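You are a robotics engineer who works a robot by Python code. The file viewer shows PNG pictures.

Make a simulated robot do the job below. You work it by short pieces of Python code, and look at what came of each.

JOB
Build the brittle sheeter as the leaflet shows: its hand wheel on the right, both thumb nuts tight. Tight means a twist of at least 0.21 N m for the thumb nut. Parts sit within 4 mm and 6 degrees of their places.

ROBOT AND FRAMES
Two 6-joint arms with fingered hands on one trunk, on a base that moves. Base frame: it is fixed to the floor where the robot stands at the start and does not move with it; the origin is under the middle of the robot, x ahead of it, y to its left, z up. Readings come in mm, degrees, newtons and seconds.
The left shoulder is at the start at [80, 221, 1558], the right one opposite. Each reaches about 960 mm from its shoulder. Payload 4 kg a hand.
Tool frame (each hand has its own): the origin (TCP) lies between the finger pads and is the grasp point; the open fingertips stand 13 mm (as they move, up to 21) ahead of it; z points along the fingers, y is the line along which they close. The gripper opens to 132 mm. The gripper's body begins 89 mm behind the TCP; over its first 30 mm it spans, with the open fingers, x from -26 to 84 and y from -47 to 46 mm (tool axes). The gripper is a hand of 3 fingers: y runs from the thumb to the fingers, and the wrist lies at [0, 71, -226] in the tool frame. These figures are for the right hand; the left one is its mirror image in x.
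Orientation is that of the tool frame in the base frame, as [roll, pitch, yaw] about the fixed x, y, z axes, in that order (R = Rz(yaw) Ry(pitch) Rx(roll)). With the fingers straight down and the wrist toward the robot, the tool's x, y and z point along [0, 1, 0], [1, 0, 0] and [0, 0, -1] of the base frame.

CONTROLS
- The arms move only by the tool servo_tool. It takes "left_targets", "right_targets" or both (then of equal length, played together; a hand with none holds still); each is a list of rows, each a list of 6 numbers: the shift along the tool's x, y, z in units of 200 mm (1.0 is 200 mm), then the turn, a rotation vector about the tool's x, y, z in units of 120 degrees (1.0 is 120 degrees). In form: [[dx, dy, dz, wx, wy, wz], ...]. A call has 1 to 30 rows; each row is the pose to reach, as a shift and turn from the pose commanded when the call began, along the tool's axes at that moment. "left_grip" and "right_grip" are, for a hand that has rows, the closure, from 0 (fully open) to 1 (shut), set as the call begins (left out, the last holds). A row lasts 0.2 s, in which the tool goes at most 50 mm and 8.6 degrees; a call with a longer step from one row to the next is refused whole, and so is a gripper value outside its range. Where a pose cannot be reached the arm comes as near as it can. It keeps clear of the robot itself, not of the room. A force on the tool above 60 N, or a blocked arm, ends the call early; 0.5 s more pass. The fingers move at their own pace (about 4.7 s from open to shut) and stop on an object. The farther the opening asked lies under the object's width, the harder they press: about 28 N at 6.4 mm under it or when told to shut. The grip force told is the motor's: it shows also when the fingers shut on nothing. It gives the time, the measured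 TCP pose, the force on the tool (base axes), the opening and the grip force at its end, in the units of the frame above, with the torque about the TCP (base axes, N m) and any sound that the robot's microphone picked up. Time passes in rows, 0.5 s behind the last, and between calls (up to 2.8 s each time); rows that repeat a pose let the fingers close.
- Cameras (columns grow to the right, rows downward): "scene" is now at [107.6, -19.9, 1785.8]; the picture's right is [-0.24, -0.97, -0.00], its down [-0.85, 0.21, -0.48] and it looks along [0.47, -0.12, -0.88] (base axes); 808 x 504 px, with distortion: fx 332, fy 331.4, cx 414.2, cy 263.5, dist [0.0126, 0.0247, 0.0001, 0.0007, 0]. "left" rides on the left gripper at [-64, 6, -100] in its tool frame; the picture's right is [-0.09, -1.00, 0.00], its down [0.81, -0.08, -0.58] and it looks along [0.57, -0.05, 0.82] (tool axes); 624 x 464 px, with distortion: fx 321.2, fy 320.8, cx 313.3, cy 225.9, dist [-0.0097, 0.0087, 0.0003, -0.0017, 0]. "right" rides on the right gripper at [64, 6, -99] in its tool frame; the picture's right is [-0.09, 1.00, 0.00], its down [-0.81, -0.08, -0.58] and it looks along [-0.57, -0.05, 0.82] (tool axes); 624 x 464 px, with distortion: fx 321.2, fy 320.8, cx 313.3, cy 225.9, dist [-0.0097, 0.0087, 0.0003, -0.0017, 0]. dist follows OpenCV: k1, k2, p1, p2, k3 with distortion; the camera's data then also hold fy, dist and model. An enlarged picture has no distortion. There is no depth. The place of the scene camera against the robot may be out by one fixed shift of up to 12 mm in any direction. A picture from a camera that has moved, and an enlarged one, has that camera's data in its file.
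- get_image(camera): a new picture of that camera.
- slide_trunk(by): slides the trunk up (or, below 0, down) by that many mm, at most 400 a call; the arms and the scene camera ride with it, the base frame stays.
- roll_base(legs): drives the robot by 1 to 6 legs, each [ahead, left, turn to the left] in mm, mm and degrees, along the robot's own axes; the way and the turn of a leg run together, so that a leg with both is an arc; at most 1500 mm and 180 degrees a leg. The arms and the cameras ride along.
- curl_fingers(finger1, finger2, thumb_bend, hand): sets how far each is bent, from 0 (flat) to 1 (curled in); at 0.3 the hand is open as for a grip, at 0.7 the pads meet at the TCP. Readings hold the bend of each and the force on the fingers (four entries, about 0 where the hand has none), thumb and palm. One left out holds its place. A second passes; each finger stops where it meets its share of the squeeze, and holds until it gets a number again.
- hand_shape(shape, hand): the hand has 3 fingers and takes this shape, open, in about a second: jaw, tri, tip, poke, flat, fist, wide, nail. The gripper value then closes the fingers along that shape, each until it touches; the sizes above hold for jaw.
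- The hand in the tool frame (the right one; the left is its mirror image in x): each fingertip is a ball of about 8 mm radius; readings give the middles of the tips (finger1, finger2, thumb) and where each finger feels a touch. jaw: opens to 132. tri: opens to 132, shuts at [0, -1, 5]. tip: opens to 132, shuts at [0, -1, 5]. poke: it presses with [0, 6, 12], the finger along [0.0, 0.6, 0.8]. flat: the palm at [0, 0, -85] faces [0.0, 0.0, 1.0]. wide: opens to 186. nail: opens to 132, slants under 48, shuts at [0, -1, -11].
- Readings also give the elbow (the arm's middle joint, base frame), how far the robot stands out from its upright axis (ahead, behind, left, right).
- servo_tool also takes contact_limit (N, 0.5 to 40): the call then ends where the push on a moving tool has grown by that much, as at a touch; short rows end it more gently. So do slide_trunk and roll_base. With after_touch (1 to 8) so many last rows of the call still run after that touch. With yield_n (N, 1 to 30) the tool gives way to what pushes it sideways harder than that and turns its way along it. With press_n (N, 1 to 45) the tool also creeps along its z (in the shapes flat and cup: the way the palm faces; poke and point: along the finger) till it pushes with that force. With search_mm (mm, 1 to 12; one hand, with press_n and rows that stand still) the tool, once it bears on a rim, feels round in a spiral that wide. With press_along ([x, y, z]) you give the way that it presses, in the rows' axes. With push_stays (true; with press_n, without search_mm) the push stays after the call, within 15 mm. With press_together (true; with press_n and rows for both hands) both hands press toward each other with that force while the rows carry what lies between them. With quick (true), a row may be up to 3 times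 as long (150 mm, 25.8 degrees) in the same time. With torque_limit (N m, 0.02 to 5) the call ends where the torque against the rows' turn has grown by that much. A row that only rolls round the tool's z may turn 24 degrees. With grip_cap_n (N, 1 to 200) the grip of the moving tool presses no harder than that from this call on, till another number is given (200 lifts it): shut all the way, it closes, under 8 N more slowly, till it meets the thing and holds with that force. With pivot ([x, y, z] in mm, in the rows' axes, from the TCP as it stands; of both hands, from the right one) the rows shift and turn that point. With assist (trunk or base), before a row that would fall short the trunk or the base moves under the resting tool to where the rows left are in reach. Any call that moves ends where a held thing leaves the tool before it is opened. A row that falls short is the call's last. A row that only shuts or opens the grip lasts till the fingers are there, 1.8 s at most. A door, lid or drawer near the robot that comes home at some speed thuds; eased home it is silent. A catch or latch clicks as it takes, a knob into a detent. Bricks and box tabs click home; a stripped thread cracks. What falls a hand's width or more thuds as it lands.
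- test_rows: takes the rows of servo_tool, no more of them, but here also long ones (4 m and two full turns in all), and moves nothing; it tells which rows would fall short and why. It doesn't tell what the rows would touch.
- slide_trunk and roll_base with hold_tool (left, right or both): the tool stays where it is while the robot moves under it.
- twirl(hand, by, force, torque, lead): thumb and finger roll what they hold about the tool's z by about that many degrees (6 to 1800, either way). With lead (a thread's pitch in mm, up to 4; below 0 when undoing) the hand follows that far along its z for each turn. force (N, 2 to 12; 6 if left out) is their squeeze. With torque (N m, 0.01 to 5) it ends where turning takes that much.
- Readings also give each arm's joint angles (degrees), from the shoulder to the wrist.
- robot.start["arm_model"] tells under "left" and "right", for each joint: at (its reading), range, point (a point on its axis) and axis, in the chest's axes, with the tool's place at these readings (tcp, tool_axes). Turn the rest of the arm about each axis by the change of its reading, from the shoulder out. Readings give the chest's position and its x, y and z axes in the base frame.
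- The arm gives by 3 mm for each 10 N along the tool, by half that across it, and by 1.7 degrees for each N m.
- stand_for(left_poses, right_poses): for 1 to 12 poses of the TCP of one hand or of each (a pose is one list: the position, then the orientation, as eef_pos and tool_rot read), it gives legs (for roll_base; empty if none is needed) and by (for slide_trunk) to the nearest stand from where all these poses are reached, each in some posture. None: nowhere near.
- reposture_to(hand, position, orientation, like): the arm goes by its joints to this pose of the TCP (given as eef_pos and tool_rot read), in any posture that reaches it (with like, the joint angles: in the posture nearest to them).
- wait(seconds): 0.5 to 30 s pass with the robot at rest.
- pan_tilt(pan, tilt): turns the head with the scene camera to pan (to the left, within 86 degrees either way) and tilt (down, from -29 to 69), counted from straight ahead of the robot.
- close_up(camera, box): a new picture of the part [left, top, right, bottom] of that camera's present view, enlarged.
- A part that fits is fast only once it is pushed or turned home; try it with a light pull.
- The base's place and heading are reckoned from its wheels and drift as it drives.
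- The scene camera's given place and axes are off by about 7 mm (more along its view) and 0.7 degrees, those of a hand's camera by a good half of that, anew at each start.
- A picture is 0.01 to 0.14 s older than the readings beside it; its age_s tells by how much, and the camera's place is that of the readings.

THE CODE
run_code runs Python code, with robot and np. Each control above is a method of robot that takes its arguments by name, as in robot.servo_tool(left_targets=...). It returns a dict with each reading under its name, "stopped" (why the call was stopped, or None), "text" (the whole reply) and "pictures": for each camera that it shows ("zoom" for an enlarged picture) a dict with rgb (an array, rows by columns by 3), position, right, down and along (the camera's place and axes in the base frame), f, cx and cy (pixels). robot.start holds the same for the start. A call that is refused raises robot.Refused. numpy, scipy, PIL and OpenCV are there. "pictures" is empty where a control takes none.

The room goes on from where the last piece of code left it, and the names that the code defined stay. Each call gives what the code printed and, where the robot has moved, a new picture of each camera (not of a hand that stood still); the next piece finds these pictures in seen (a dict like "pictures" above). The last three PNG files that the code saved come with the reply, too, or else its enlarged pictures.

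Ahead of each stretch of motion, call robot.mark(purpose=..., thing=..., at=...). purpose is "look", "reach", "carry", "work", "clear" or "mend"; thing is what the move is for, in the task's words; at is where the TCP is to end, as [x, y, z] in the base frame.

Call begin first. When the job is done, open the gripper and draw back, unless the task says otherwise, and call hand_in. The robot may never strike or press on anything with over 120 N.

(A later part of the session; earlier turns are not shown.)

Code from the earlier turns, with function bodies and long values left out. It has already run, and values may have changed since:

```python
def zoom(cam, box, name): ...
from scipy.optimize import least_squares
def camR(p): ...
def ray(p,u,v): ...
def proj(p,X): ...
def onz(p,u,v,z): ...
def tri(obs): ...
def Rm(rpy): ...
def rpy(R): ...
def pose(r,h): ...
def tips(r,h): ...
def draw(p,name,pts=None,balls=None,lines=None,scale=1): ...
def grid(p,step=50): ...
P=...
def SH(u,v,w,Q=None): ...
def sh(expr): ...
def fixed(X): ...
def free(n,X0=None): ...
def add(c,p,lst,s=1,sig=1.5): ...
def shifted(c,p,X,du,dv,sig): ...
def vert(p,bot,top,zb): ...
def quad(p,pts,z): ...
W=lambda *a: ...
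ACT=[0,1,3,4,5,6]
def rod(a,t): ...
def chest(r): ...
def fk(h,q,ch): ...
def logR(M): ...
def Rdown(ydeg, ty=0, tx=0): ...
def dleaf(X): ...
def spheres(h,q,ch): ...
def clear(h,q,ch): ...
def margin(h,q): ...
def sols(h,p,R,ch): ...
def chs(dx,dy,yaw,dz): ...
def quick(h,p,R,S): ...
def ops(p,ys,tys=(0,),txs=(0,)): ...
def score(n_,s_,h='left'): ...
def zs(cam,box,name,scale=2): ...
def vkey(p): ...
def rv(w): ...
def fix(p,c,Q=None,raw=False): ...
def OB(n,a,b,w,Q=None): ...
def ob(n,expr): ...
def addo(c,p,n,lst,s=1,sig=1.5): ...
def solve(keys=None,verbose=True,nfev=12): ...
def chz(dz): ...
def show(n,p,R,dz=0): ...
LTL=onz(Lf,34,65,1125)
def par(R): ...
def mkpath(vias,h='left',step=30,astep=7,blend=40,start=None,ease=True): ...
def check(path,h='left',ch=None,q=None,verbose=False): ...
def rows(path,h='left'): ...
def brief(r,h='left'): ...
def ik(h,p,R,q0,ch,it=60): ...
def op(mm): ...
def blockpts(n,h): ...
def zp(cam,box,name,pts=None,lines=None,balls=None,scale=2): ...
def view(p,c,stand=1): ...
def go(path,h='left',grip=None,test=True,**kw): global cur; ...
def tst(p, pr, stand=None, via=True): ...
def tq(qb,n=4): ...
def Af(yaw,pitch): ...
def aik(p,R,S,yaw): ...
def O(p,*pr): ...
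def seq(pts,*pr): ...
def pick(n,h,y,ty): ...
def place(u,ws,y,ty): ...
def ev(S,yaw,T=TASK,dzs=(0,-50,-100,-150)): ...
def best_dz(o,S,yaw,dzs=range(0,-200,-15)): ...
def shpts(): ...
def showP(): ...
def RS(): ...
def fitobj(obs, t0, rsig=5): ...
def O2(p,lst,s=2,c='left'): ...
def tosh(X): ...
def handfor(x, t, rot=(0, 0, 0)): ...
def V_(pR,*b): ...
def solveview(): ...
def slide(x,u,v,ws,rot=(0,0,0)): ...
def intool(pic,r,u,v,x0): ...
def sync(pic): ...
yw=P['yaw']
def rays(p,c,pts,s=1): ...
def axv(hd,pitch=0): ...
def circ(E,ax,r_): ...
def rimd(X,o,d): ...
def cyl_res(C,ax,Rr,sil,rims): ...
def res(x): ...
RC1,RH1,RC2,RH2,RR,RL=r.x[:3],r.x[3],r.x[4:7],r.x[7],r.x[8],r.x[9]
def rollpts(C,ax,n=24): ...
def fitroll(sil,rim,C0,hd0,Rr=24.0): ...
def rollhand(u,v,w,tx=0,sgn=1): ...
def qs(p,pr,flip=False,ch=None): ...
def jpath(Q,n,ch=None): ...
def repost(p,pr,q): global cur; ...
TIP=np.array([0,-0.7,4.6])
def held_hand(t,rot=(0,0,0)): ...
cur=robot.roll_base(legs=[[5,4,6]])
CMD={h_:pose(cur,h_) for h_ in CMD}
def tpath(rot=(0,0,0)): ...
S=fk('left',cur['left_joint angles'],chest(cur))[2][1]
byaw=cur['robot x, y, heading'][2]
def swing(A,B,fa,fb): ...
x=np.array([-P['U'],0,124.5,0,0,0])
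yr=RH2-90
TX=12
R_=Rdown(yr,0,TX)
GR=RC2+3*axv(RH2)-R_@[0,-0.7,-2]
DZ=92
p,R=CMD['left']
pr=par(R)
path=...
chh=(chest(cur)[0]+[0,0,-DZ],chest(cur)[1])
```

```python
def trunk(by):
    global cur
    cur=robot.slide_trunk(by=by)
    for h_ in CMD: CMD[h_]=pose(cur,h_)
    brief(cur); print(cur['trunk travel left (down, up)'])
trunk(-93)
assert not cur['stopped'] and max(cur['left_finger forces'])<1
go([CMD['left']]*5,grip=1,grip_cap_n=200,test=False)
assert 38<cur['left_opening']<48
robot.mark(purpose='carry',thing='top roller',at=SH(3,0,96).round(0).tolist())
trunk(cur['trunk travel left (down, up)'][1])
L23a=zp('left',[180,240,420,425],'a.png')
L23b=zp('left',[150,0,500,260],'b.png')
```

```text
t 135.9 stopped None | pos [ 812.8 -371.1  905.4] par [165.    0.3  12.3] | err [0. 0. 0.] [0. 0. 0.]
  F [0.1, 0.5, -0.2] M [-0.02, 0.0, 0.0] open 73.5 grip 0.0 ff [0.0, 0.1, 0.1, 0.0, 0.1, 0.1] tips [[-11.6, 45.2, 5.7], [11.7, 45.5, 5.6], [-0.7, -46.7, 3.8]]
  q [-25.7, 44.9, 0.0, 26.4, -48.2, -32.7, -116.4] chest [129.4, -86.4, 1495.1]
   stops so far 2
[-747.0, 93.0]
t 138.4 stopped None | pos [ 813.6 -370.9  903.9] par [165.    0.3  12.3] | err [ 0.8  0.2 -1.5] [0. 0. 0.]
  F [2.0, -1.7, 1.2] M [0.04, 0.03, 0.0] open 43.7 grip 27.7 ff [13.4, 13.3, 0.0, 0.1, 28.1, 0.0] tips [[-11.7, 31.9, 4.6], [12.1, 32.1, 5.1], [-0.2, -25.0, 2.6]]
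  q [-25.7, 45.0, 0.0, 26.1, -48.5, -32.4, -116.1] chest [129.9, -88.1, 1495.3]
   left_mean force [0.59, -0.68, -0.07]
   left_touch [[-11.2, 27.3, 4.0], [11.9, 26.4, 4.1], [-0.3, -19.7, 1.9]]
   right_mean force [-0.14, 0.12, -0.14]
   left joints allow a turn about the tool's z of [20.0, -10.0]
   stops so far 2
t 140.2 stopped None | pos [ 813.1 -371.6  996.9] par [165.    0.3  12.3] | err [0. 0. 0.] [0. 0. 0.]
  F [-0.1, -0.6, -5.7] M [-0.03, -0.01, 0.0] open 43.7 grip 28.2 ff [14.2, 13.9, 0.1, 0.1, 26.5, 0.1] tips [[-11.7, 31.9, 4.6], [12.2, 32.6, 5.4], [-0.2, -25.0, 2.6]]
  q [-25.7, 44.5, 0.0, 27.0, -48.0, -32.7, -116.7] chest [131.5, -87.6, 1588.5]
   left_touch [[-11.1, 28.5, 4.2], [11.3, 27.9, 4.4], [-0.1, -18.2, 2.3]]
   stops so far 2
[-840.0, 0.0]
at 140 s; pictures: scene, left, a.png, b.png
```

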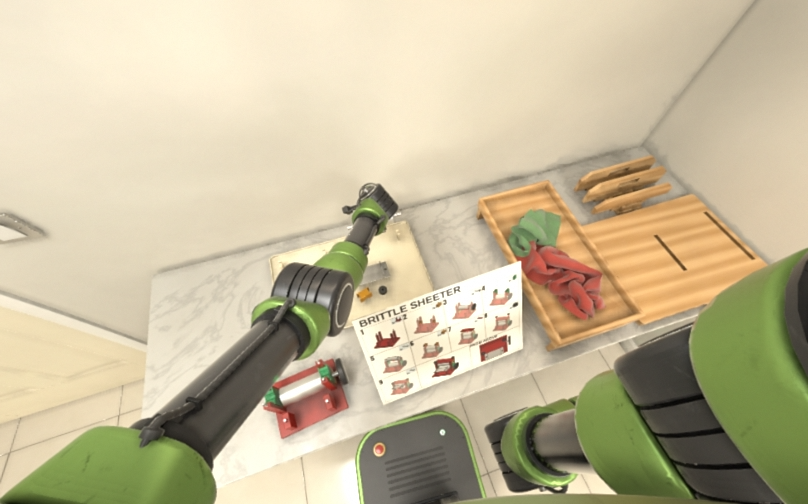

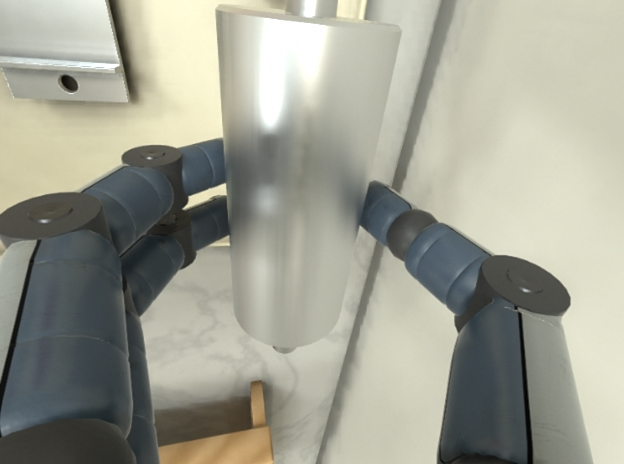

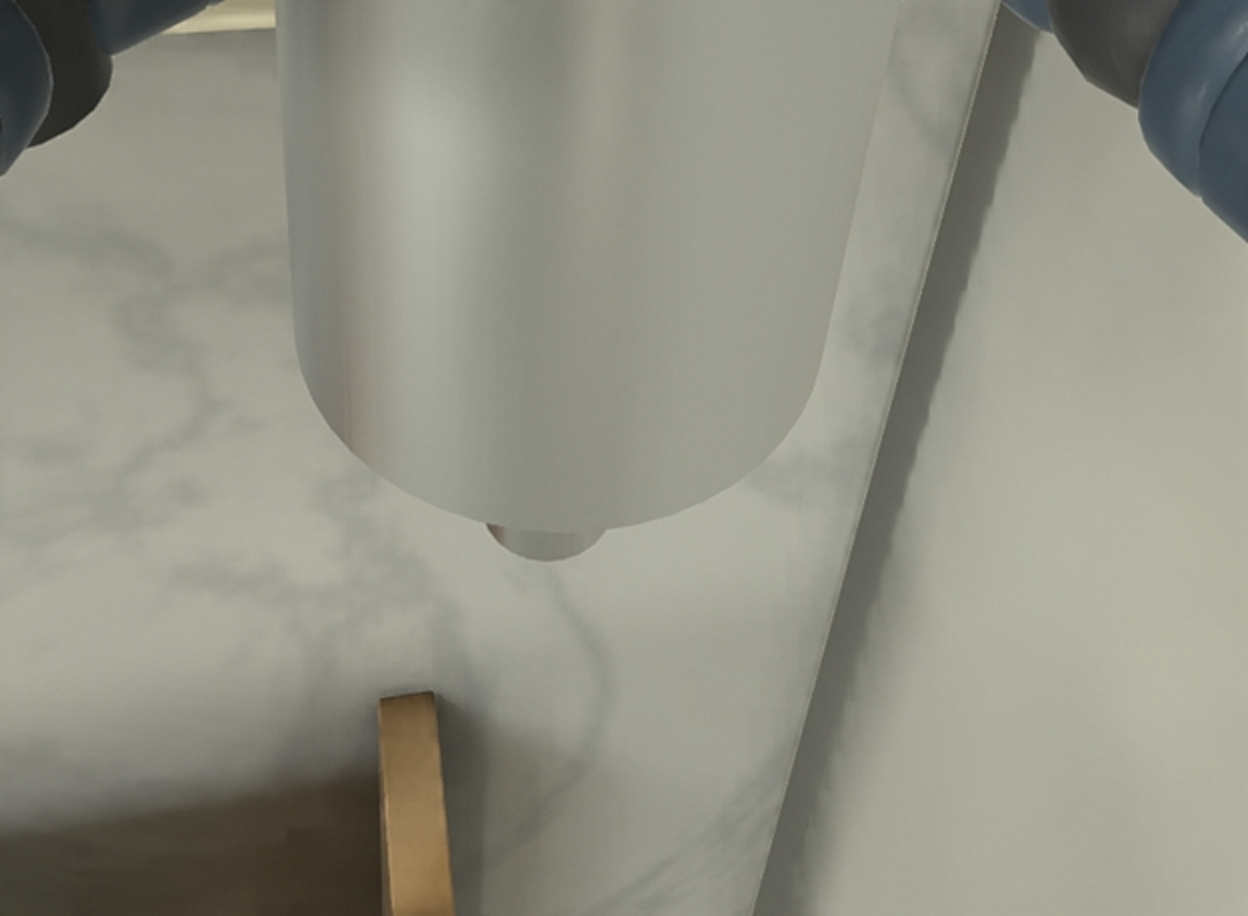

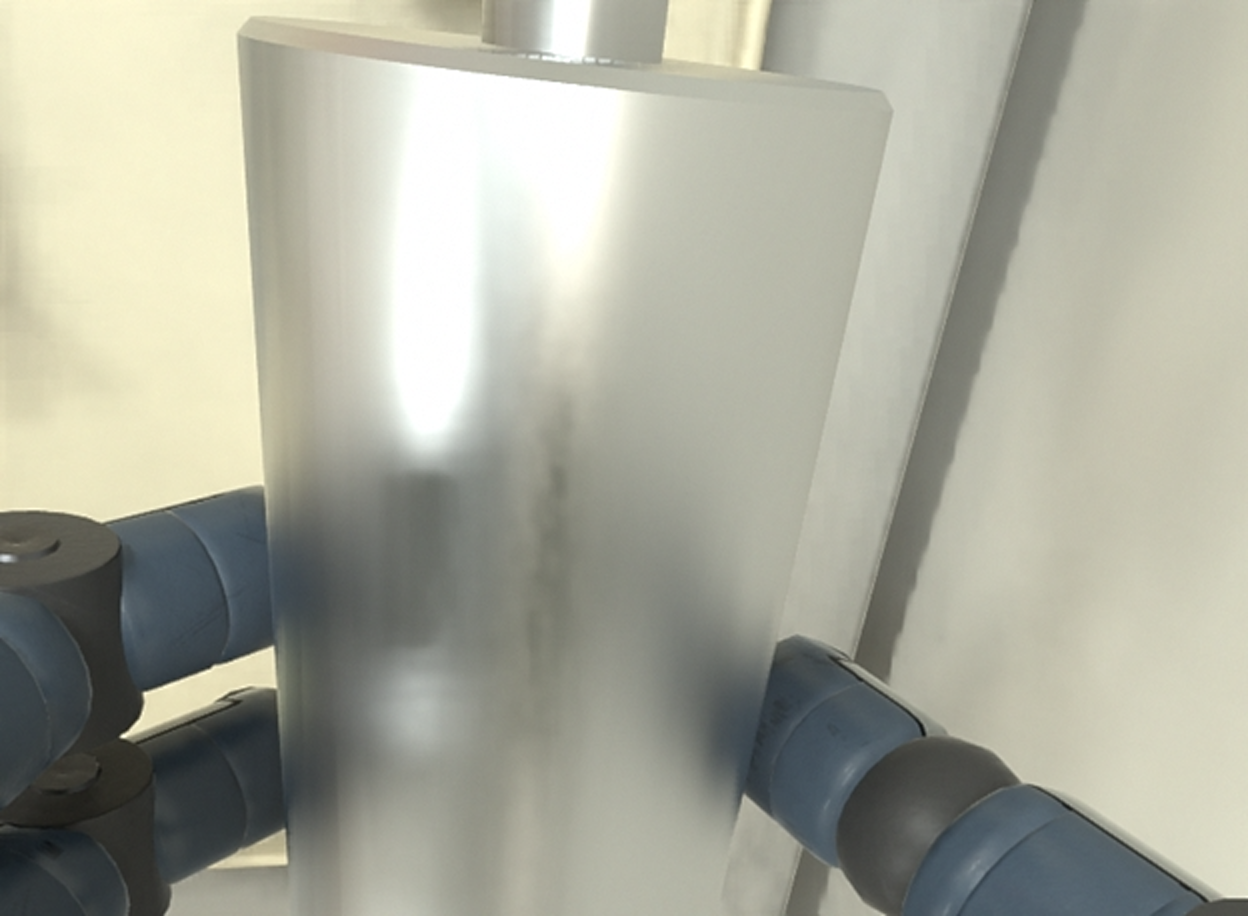

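```python
sil=rays(L23a,'left',[(274,10),(294,310),(899,10),(835,300)],2)+rays(L23b,'left',[(238,60),(263,480),(886,140),(778,630)],2)
rimR=rays(L23a,'left',[(330,425),(400,488),(487,523),(605,529),(700,503),(770,455)],2); rimL=rays(L23b,'left',[(237,37),(400,65),(560,84),(720,100),(892,112)],2)
def fit2(sil,rimR,rimL,C0,hd0):
    r=least_squares(lambda x: cyl_res(x[:3],axv(x[3],x[4]),x[5],sil,[(54.2,x[5],rimR),(-54.2,x[5],rimL)]),np.r_[C0,hd0,0,24]); print('roller',r.x,r.fun.round(2)); return r.x[:3],axv(*r.x[3:5])
C,ax=fit2(sil,rimR,rimL[1:4],RC2+[0,0,93],RH2)
p,R=pose(cur,'left'); Ct=R.T@(C-p); axt=R.T@ax; print('in tool',Ct,axt*57.3)
pc,Rc=CMD['left']
v1=V_(rollhand(6,110,185),60); v1=(v1[0],v1[1]+[4,0,0],60); v2=V_(rollhand(0,0,178),18); v2=(v2[0],v2[1]+[1,0,0],18)
path=mkpath([([770,-200,1035],(169,0,6),70),v1,v2,V_(rollhand(0,0,127))],step=32); path+=[path[-1]]; check(path)
go(path)
L24a=zp('left',[150,255,440,464],'a.png',pts=shpts())
L24b=zp('left',[130,0,520,200],'b.png',pts=shpts())
```

```text
roller [ 811.6  -368.31  997.17 -105.21    0.78   24.13] [ 0.05 -0.03  0.06 -0.01 -0.06  0.05  0.03 -0.08 -0.03  0.01  0.03 -0.02  0.01 -0.01  0.06 -0.   -0.05]
in tool [-2.79  2.18 -0.77] [57.3   0.1  -0.51]
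rows 21 ik_err 0.2 leaflet 70 limit 4.5 maxdq 13
t 144.9 stopped None | pos [510.4  32.8 988.8] par [170.4  -0.6   0.2] | err [ 1.    3.81 -0.83] [ 0.06 -0.21 -0.15]
  F [0.7, 0.5, -7.3] M [-0.01, -0.04, 0.0] open 43.4 grip 27.7 ff [13.5, 13.3, 0.0, 0.0, 26.3, 0.0] tips [[-11.7, 31.9, 4.6], [12.2, 32.4, 5.2], [-0.2, -25.0, 2.6]]
  q [1.9, -33.2, 0.0, 123.2, -7.9, -50.4, -168.7] chest [128.1, -85.7, 1588.4]
   left_touch [[-11.2, 27.2, 4.5], [12.2, 27.1, 3.9], [-0.1, -20.0, 2.4]]
   left joints allow a turn about the tool's z of [0.0, -100.0]
   stops so far 2
at 145 s; pictures: scene, left, a.png, b.png
```

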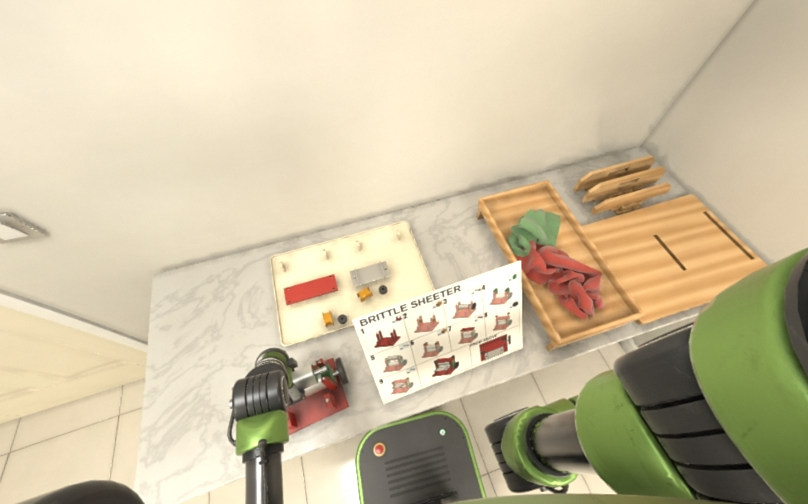

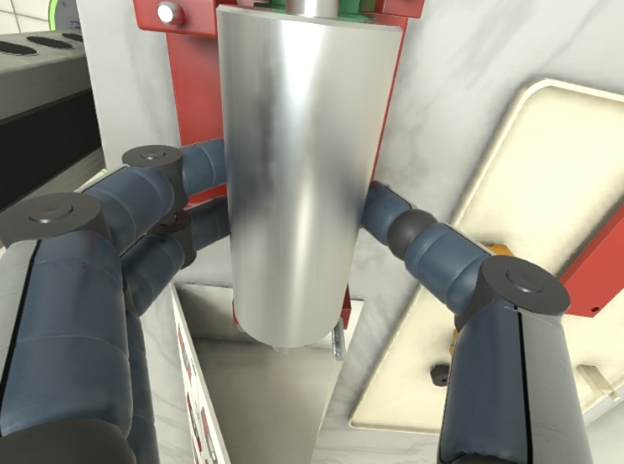

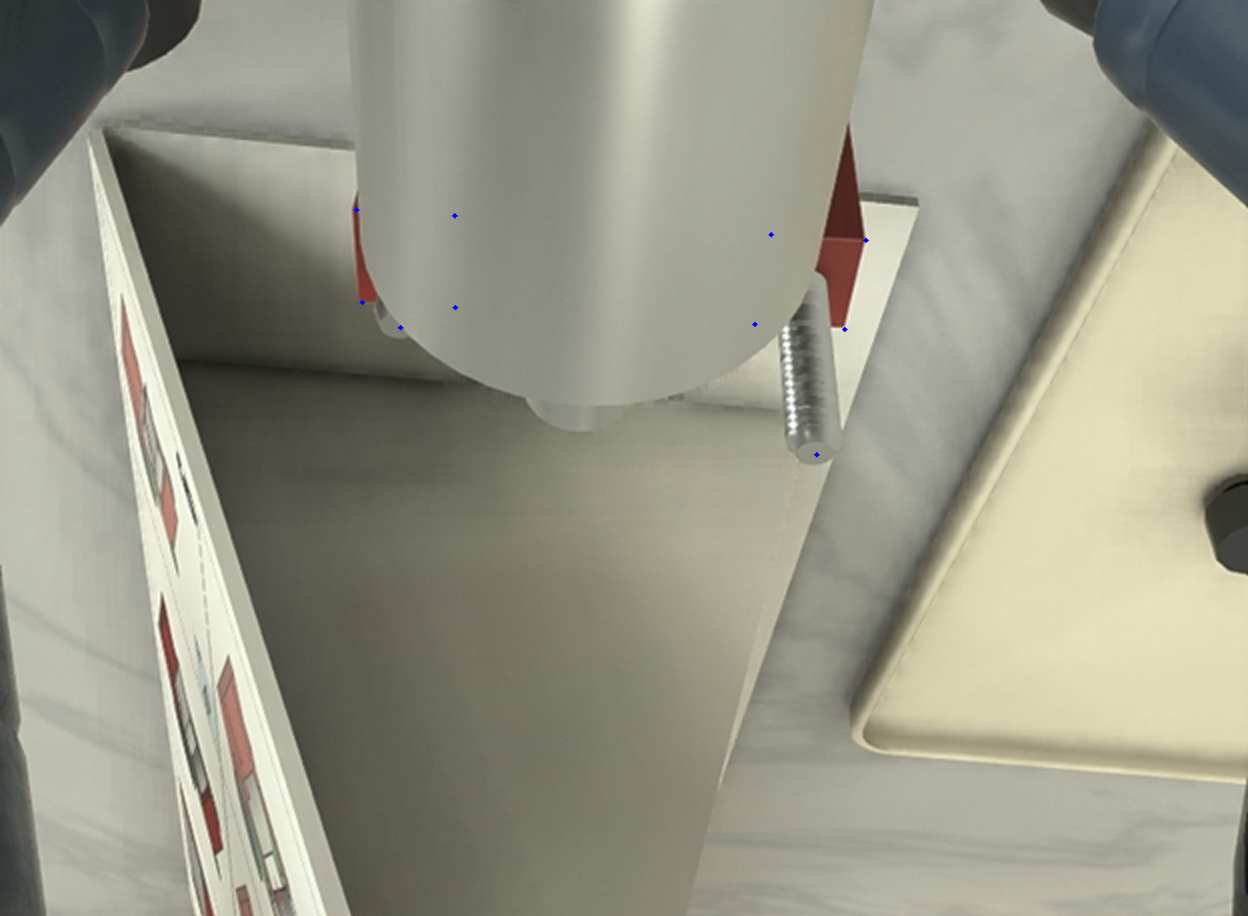

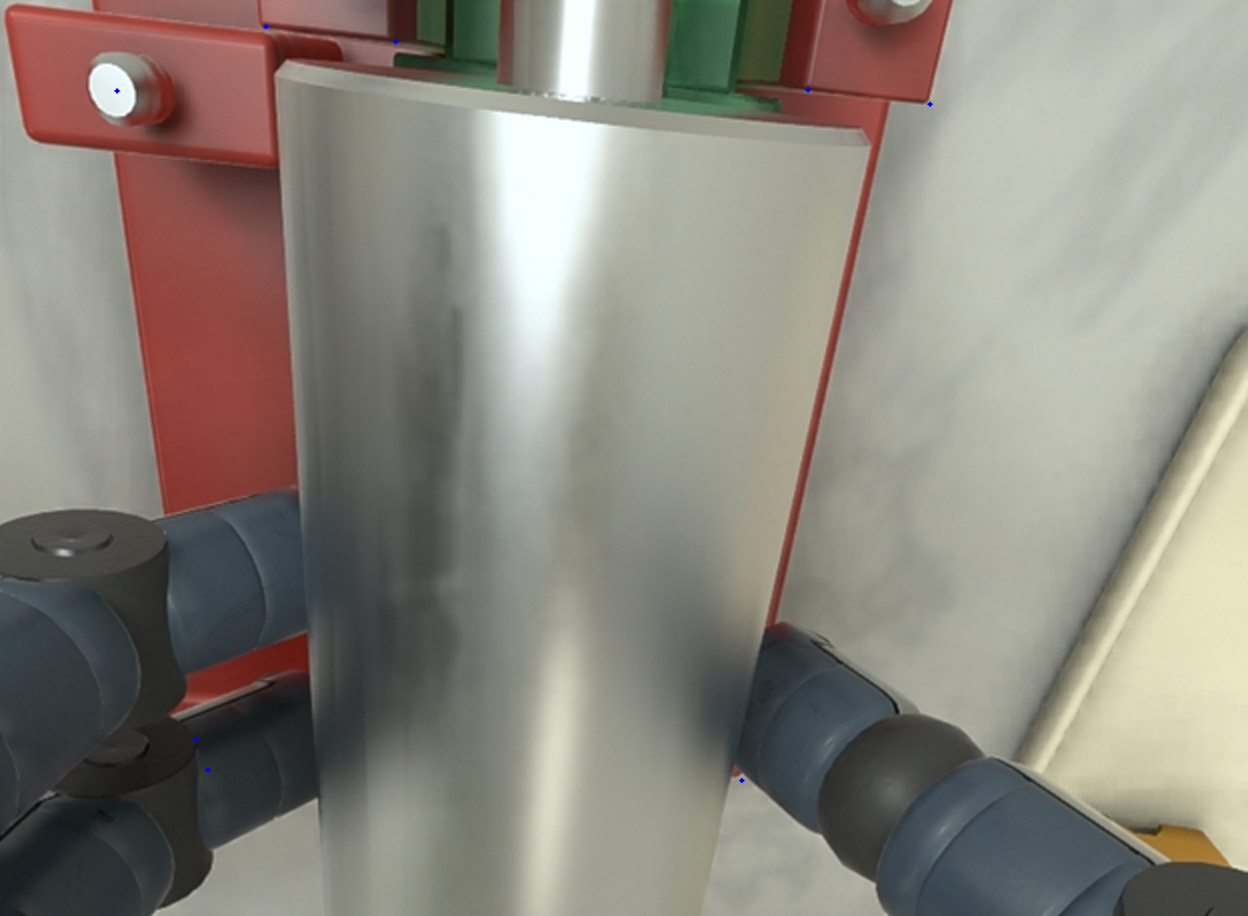

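```python
addo('left',L24a,None,[('U,Vp,Hs',814,453),('U-pw,Vo,H',864,238),('U+pw,Vo,H',843,327),('U-pw,-Vo,H',352,209),('U+pw,-Vo,H',359,302)],2,1)
addo('left',L24b,None,[('-Us,Vs,Hsp',112,91),('-U+pw,-Vo,H',260,27),('-U+pw,-Vc,H',389,42),('-U+pw,Vc,H',806,89),('-U+pw,Vo,H',927,103)],2,1)
solveview()
sil=rays(L24a,'left',[(348,10),(356,170),(873,10),(848,125)],2)+rays(L24b,'left',[(277,170),(298,480),(866,170),(765,630)],2)
rimR=rays(L24a,'left',[(377,300),(460,374),(527,398),(630,404),(720,378),(780,328)],2); rimL=rays(L24b,'left',[(420,103),(580,122),(740,137)],2)
C,ax=fit2(sil,rimR,rimL,SH(0,0,127),yw-90); cs=tosh(C); a_=RS().T@ax*57.3; print(cs,a_)
fb=fix(L24b,'left'); print('green inner edge',[tosh(onz(fb,u/2,v/2,P['z0']+97.5)) for u,v in [(394,68),(781,113)]])
x=np.r_[cs,0,-a_[2],a_[1]]
if abs(cs[0])<6 and abs(cs[1])<4:
    ws=[125,123,121,119,117,114,110,106,103,101,99,97.5,96.3,95.3]
    path=[handfor(x,((cs[0]+0.4)/2,cs[1]/2,126))]+slide(x,0.4,0,ws)
    go(path,contact_limit=6)
```

```text
x0=507.70 y0=32.10 z0=863.43 yaw=-9.56 U=67.92 pw=7.87 Vi=15.90 hs=19.93 H=123.46 Hp=132.74 Hs=145.60 left_t0=1.94 left_r0=0.13 left_t1=4.95 left_r1=0.31 left_t2=0.31 left_r2=0.09 tt=3.30
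view v21 [ 0.31 -0.03 -0.03 -0.1  -0.04 -0.05]
res [[-0.0, 0.3], [-0.4, 0.6], [-0.4, 0.5], [0.8, 0.2], [0.4, -0.1], [0.4, -0.5], [0.3, -0.4], [0.9, -0.4], [-1.1, 0.0], [-0.6, 0.1]]
roller [505.98  33.39 990.84 -99.81  -0.45  24.5 ] [-0.21 -0.06  0.03  0.08  0.11 -0.06 -0.01  0.08  0.27  0.04 -0.05 -0.02  0.05 -0.26 -0.03 -0.28  0.31]
[ -0.99  -1.91 127.42] [57.3  -0.25 -0.45]
green inner edge [array([-57.84, -21.25,  97.5 ]), array([-57.76,  20.72,  97.5 ])]
t 148.2 stopped None | pos [512.2  30.8 959.2] par [170.5  -0.4  -0.1] | err [0.64 1.59 2.08] [ 0.34  0.11 -0.26]
  F [-1.9, 0.1, -4.1] M [0.02, -0.03, 0.05] open 42.3 grip 28.2 ff [13.7, 13.2, 0.0, 0.1, 24.9, 0.1] tips [[-11.7, 31.9, 4.6], [12.2, 32.4, 5.2], [-0.5, -26.1, 2.7]]
  q [1.8, -31.9, 0.0, 117.3, -8.2, -46.1, -167.7] chest [128.0, -85.7, 1588.4]
   left_touch [[-12.2, 26.6, 3.8], [11.8, 27.0, 4.5], [0.1, -20.0, 2.0]]
   left joints allow a turn about the tool's z of [0.0, -110.0]
   stops so far 2
at 148 s; pictures: scene, left
```

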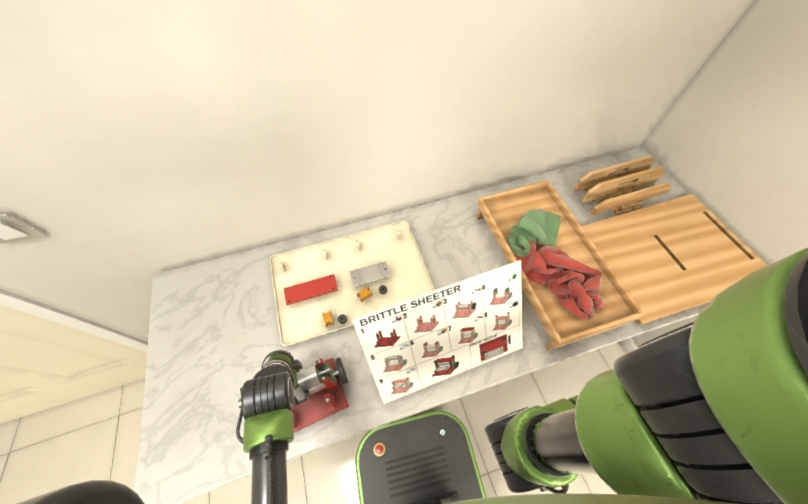

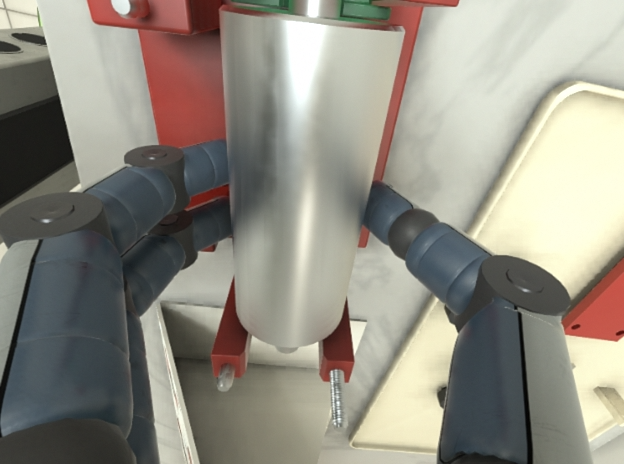

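```python
robot.mark(purpose='clear',thing='top roller',at=SH(3,0,175).round(0).tolist())
go([CMD['left']]*2,grip=op(60))
f=lambda a: None if a is None else (a[0][ACT].round(0).astype(int).tolist(),round(a[1]),round(a[2],1))
for ty in (-6,-8,-10,-12):
    print(ty,'left',[f(aik(SH(-68,0,w),Rdown(yw+90,ty),S,byaw)) for w in (132,172)])
    print('    c2',[f(aik(OB('c2',0,0,23+e),Rdown(P['c2_a']-90,ty),S+[0,0,dz],byaw)) for dz,e in ((0,0),(0,35),(-30,0))], 'right',f(aik(SH(68,0,150),Rdown(yw+90,ty),S,byaw)))
L25a=zp('left',[150,255,440,464],'a.png',pts=shpts()+rollpts(SH(0,0,97),RS()[:,0]))
L25b=zp('left',[90,0,480,200],'b.png',pts=shpts()+rollpts(SH(0,0,97),RS()[:,0]))
```

```text
t 149.5 stopped None | pos [512.1  30.2 958.8] par [170.4  -0.4   0. ] | err [0.35 0.51 1.06] [ 0.22 -0.03 -0.28]
  F [0.1, -0.3, 0.2] M [-0.02, 0.0, 0.01] open 60.6 grip 0.0 ff [0.0, 0.0, 0.0, 0.0, 0.0, 0.0] tips [[-12.5, 38.7, 4.9], [11.7, 39.1, 5.7], [-0.2, -39.3, 4.1]]
  q [2.0, -31.9, 0.0, 117.2, -8.0, -46.0, -168.0] chest [127.8, -86.0, 1588.4]
   left_mean force [-0.72, 0.02, -0.79]
   right_mean force [-0.04, 0.05, 0.22]
   left joints allow a turn about the tool's z of [0.0, -110.0]
   stops so far 2
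-6 left [([39, -21, 117, 39, -108, 68], 198, np.float64(5.4)), ([39, -21, 124, 41, -113, 73], 203, np.float64(2.2))]
    c2 [None, ([-13, 33, 38, 26, -102, 31], 76, np.float64(8.0)), ([-13, 34, 36, 26, -101, 30], 55, np.float64(6.9))] right ([5, -26, 123, 39, -87, 95], 68, np.float64(10.9))
-8 left [([39, -22, 118, 40, -106, 66], 199, np.float64(3.8)), ([39, -22, 124, 41, -112, 71], 203, np.float64(3.5))]
    c2 [None, ([-13, 32, 40, 27, -103, 30], 75, np.float64(9.0)), ([-13, 33, 38, 27, -101, 29], 54, np.float64(7.9))] right ([5, -27, 124, 39, -85, 94], 69, np.float64(11.2))
-10 left [([40, -24, 118, 40, -105, 64], 199, np.float64(2.2)), ([40, -23, 125, 42, -110, 69], 204, np.float64(2.5))]
    c2 [([-12, 40, 19, 28, -90, 22], 86, np.float64(-1.6)), ([-12, 31, 42, 28, -103, 28], 74, np.float64(9.8)), ([-12, 32, 40, 28, -101, 28], 54, np.float64(8.8))] right ([4, -28, 124, 39, -83, 92], 70, np.float64(11.6))
-12 left [([41, -25, 119, 41, -104, 62], 199, np.float64(0.6)), ([41, -24, 125, 42, -109, 66], 204, np.float64(0.8))]
    c2 [([-11, 37, 23, 29, -92, 21], 81, np.float64(0.6)), ([-11, 30, 43, 29, -103, 27], 74, np.float64(10.5)), ([-11, 31, 41, 29, -101, 26], 54, np.float64(9.5))] right ([4, -29, 125, 39, -80, 91], 71, np.float64(12.0))
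at 150 s; pictures: scene, left, a.png, b.png
```

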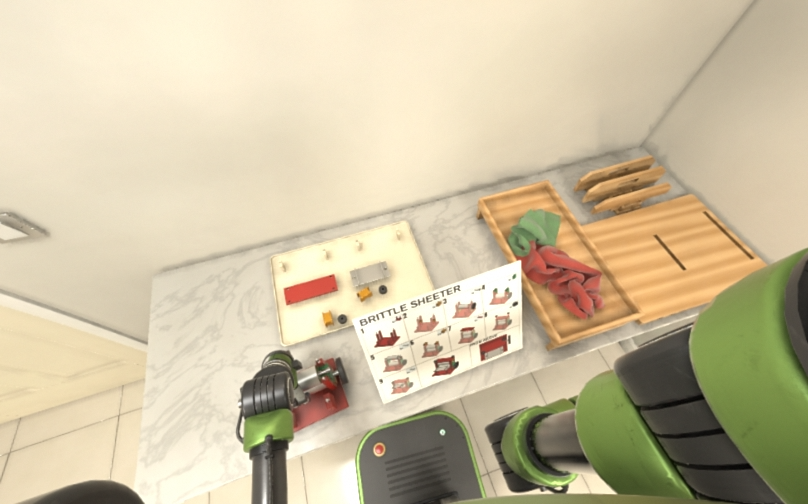

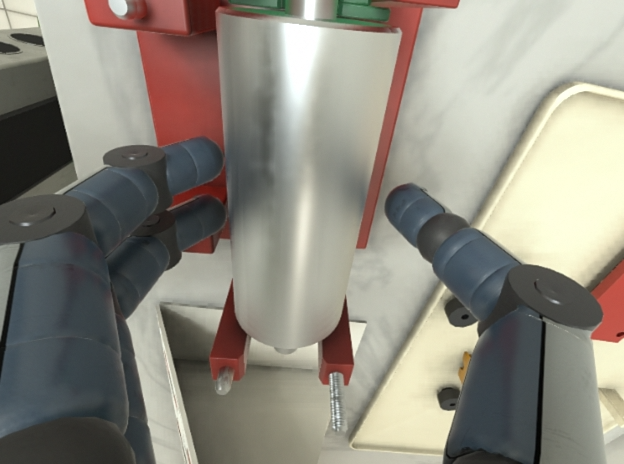

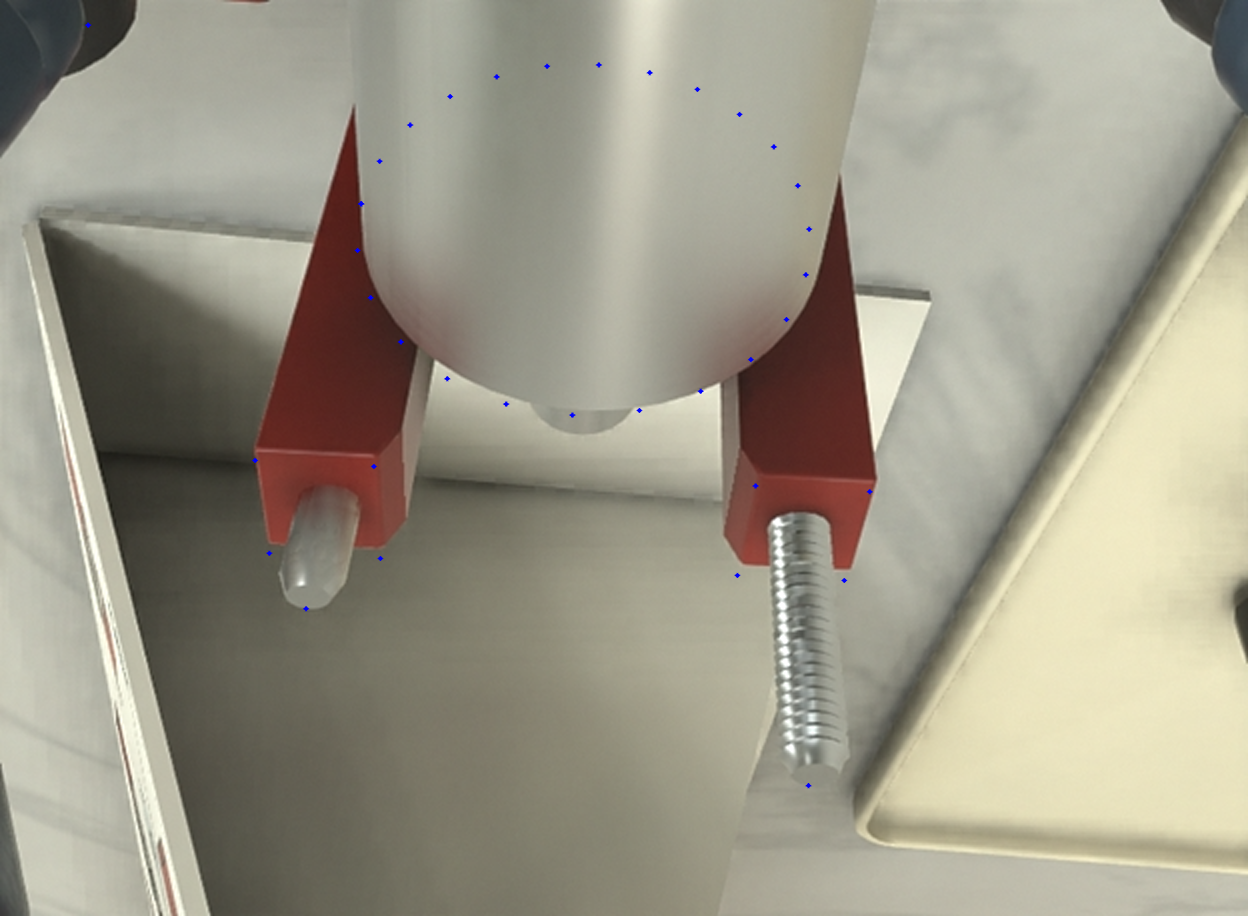

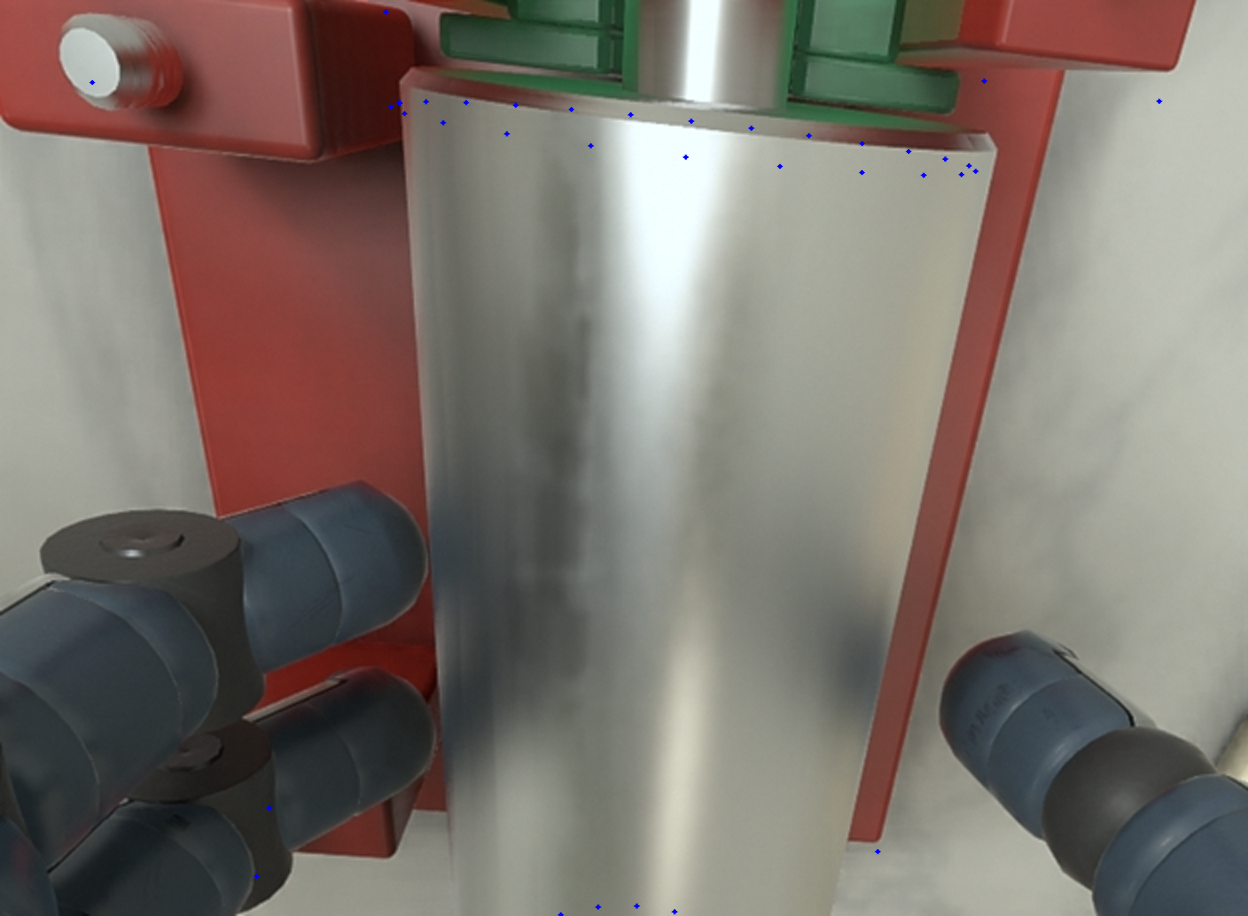

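```python
addo('left',L25a,None,[('U-pw,-Vo,H',255,448),('U-pw,-Vc,H',376,455),('U+pw,-Vo,H',270,543),('U+pw,-Vc,H',383,548),('U-pw,Vc,H',758,474),('U-pw,Vo,H',877,479),('U+pw,Vc,H',741,564),('U+pw,Vo,H',851,569)],2,1)
addo('left',L25b,None,[('-Us,Vs,Hsp',90,62),('-U+pw,Vc,H',996,50),('-U+pw,Vo,H',1177,70),('Bu,Bb,hb',881,843)],2,1)
solveview()
sil=rays(L25a,'left',[(350,10),(355,105),(876,10),(839,180)],2)+rays(L25b,'left',[(404,170),(425,450),(990,180),(900,600)],2)
rimR=rays(L25a,'left',[(385,305),(432,360),(531,402),(634,408),(722,383),(790,320)],2); rimL=rays(L25b,'left',[(540,110),(700,128),(860,143)],2)
C,ax=fit2(sil,rimR,rimL,SH(0,0,97),yw-90); print(tosh(C),RS().T@ax*57.3)
yc=P['c1_a']+90; TY=-8; GC=OB('c1',0,1.2,19)-Rdown(yc,TY)@TIP
for A,B in [(([690,10,1070],(171,-5,32)),([700,-125,1020],(88,-18,25))),(([680,15,1060],(172,-4,28)),([690,-125,1000],(84,-16,18))),(([700,10,1075],(170,-6,36)),([700,-120,1030],(92,-20,28)))]: swing(A,B,False,True)
```

```text
x0=507.70 y0=32.10 z0=863.43 yaw=-9.56 U=67.92 pw=7.87 Vi=15.90 hs=19.93 H=123.46 Hp=132.74 Hs=145.60 left_t0=1.94 left_r0=0.13 left_t1=4.95 left_r1=0.31 left_t2=0.31 left_r2=0.09 tt=3.30
view v22 [-0.6  -1.58  0.04 -0.12 -0.02  0.03]
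res [[0.9, 0.3], [0.2, -0.2], [0.5, -0.3], [-0.2, -0.2], [1.1, 0.2], [-1.0, 0.6], [0.3, 0.3], [-1.0, 0.4], [0.2, -0.3], [0.5, -0.4], [-1.3, 0.0], [-0.7, 0.8]]
roller [508.45  32.14 961.34 -99.6   -0.09  23.95] [-0.09  0.01  0.13  0.15  0.09 -0.13 -0.08  0.06  0.01  0.21 -0.08 -0.02  0.11 -0.37  0.1  -0.02 -0.07]
[-0.17  0.73 97.91] [57.3  -0.04 -0.09]
dev 154 clear 134 zmin 1020 nmax 783 [   3.  -21.  117.  -21.  -26. -163.] [  11.   -0.   92. -115.   77. -102.]
dev 170 clear 124 zmin 1000 nmax 785 [   4.  -21.  117.  -19.  -30. -164.] [   8.    0.   91. -122.   77.  -99.]
dev 139 clear 132 zmin 1030 nmax 774 [   4.  -21.  116.  -22.  -20. -163.] [  12.   -3.   94. -112.   74. -103.]
at 150 s; pictures: none, as the robot has not moved
```

```python
A,B=([690,10,1070],(171,-5,32)),([700,-125,1020],(88,-18,25)); qB,_,_=swing(A,B,False,True)
p,R=CMD['left']; pr=par(R)
path=mkpath([(p+[-2,0,62],pr+[1,0,0],25),A],step=32); check(path)
robot.mark(purpose='reach',thing='bearing cap',at=GC.round(0).tolist())
go(path)
assert not cur['stopped']
repost(*B,qB)
path=mkpath([(GC+[4,-3,62],(yc+2,TY-1,4),25),(GC+[0,0,32],(yc,TY,0))],step=20); check(path)
go(path,grip=op(31))
L26a=zp('left',[170,60,470,280],'a.png',pts=blockpts('c1','hC')+[OB('n1',0,0,P['hN'])])
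L26b=zp('left',[424,0,624,200],'b.png',pts=blockpts('c2','hC')+[OB('n2',0,0,P['hN'])])
```

```text
dev 154 clear 134 zmin 1020 nmax 783 [   3.  -21.  117.  -21.  -26. -163.] [  11.   -0.   92. -115.   77. -102.]
rows 10 ik_err 0.1 leaflet 140 limit 4.8 maxdq 5
t 152.2 stopped None | pos [ 689.8   10.1 1071.2] par [171.2  -4.8  32. ] | err [-0.2  0.1  1.2] [-0.2   0.03  0.2 ]
  F [0.3, 0.8, 1.0] M [0.01, 0.01, 0.01] open 60.6 grip 0.0 ff [0.1, 0.0, 0.0, 0.0, 0.0, 0.0] tips [[-11.9, 38.3, 5.4], [11.7, 39.1, 5.7], [-0.2, -39.3, 4.1]]
  q [3.6, -21.4, 0.0, 117.6, -20.7, -25.8, -163.3] chest [128.2, -86.1, 1588.4]
   left joints allow a turn about the tool's z of [0.0, 0.0]
   stops so far 2
t 156.2 stopped None | pos [ 699.5 -124.3 1019.1] par [ 88.  -18.   24.9] | err [-0.5  0.7 -0.9] [ 0.1  -0.    0.03]
  F [0.4, 0.3, 0.2] M [-0.02, 0.01, -0.01] open 60.6 grip 0.0 ff [0.1, 0.1, 0.0, 0.0, 0.0, 0.0] tips [[-11.9, 38.3, 5.4], [11.7, 39.1, 5.7], [-0.2, -39.3, 4.1]]
  q [11.3, -0.7, 0.0, 92.5, -114.9, 76.9, -101.9] chest [129.1, -86.1, 1589.9]
   stops so far 2
rows 8 ik_err 0.1 leaflet 107 limit 24.6 maxdq 4
t 158.3 stopped None | pos [ 655.8 -102.6  923.9] par [74.9 -8.   0. ] | err [ 1.04 -1.43  1.62] [-0.    0.   -0.09]
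  F [-0.8, -0.5, -0.1] M [0.0, 0.0, -0.01] open 31.7 grip 0.0 ff [0.0, 0.1, 0.1, 0.0, 0.0, 0.0] tips [[-12.6, 23.1, 5.1], [12.0, 22.1, 4.8], [0.0, -25.4, 4.1]]
  q [2.0, 1.3, 0.0, 83.9, -139.4, 78.2, -96.1] chest [129.1, -86.3, 1589.9]
   left joints allow a turn about the tool's z of [70.0, -60.0]
   stops so far 2
at 158 s; pictures: scene, left, a.png, b.png
```

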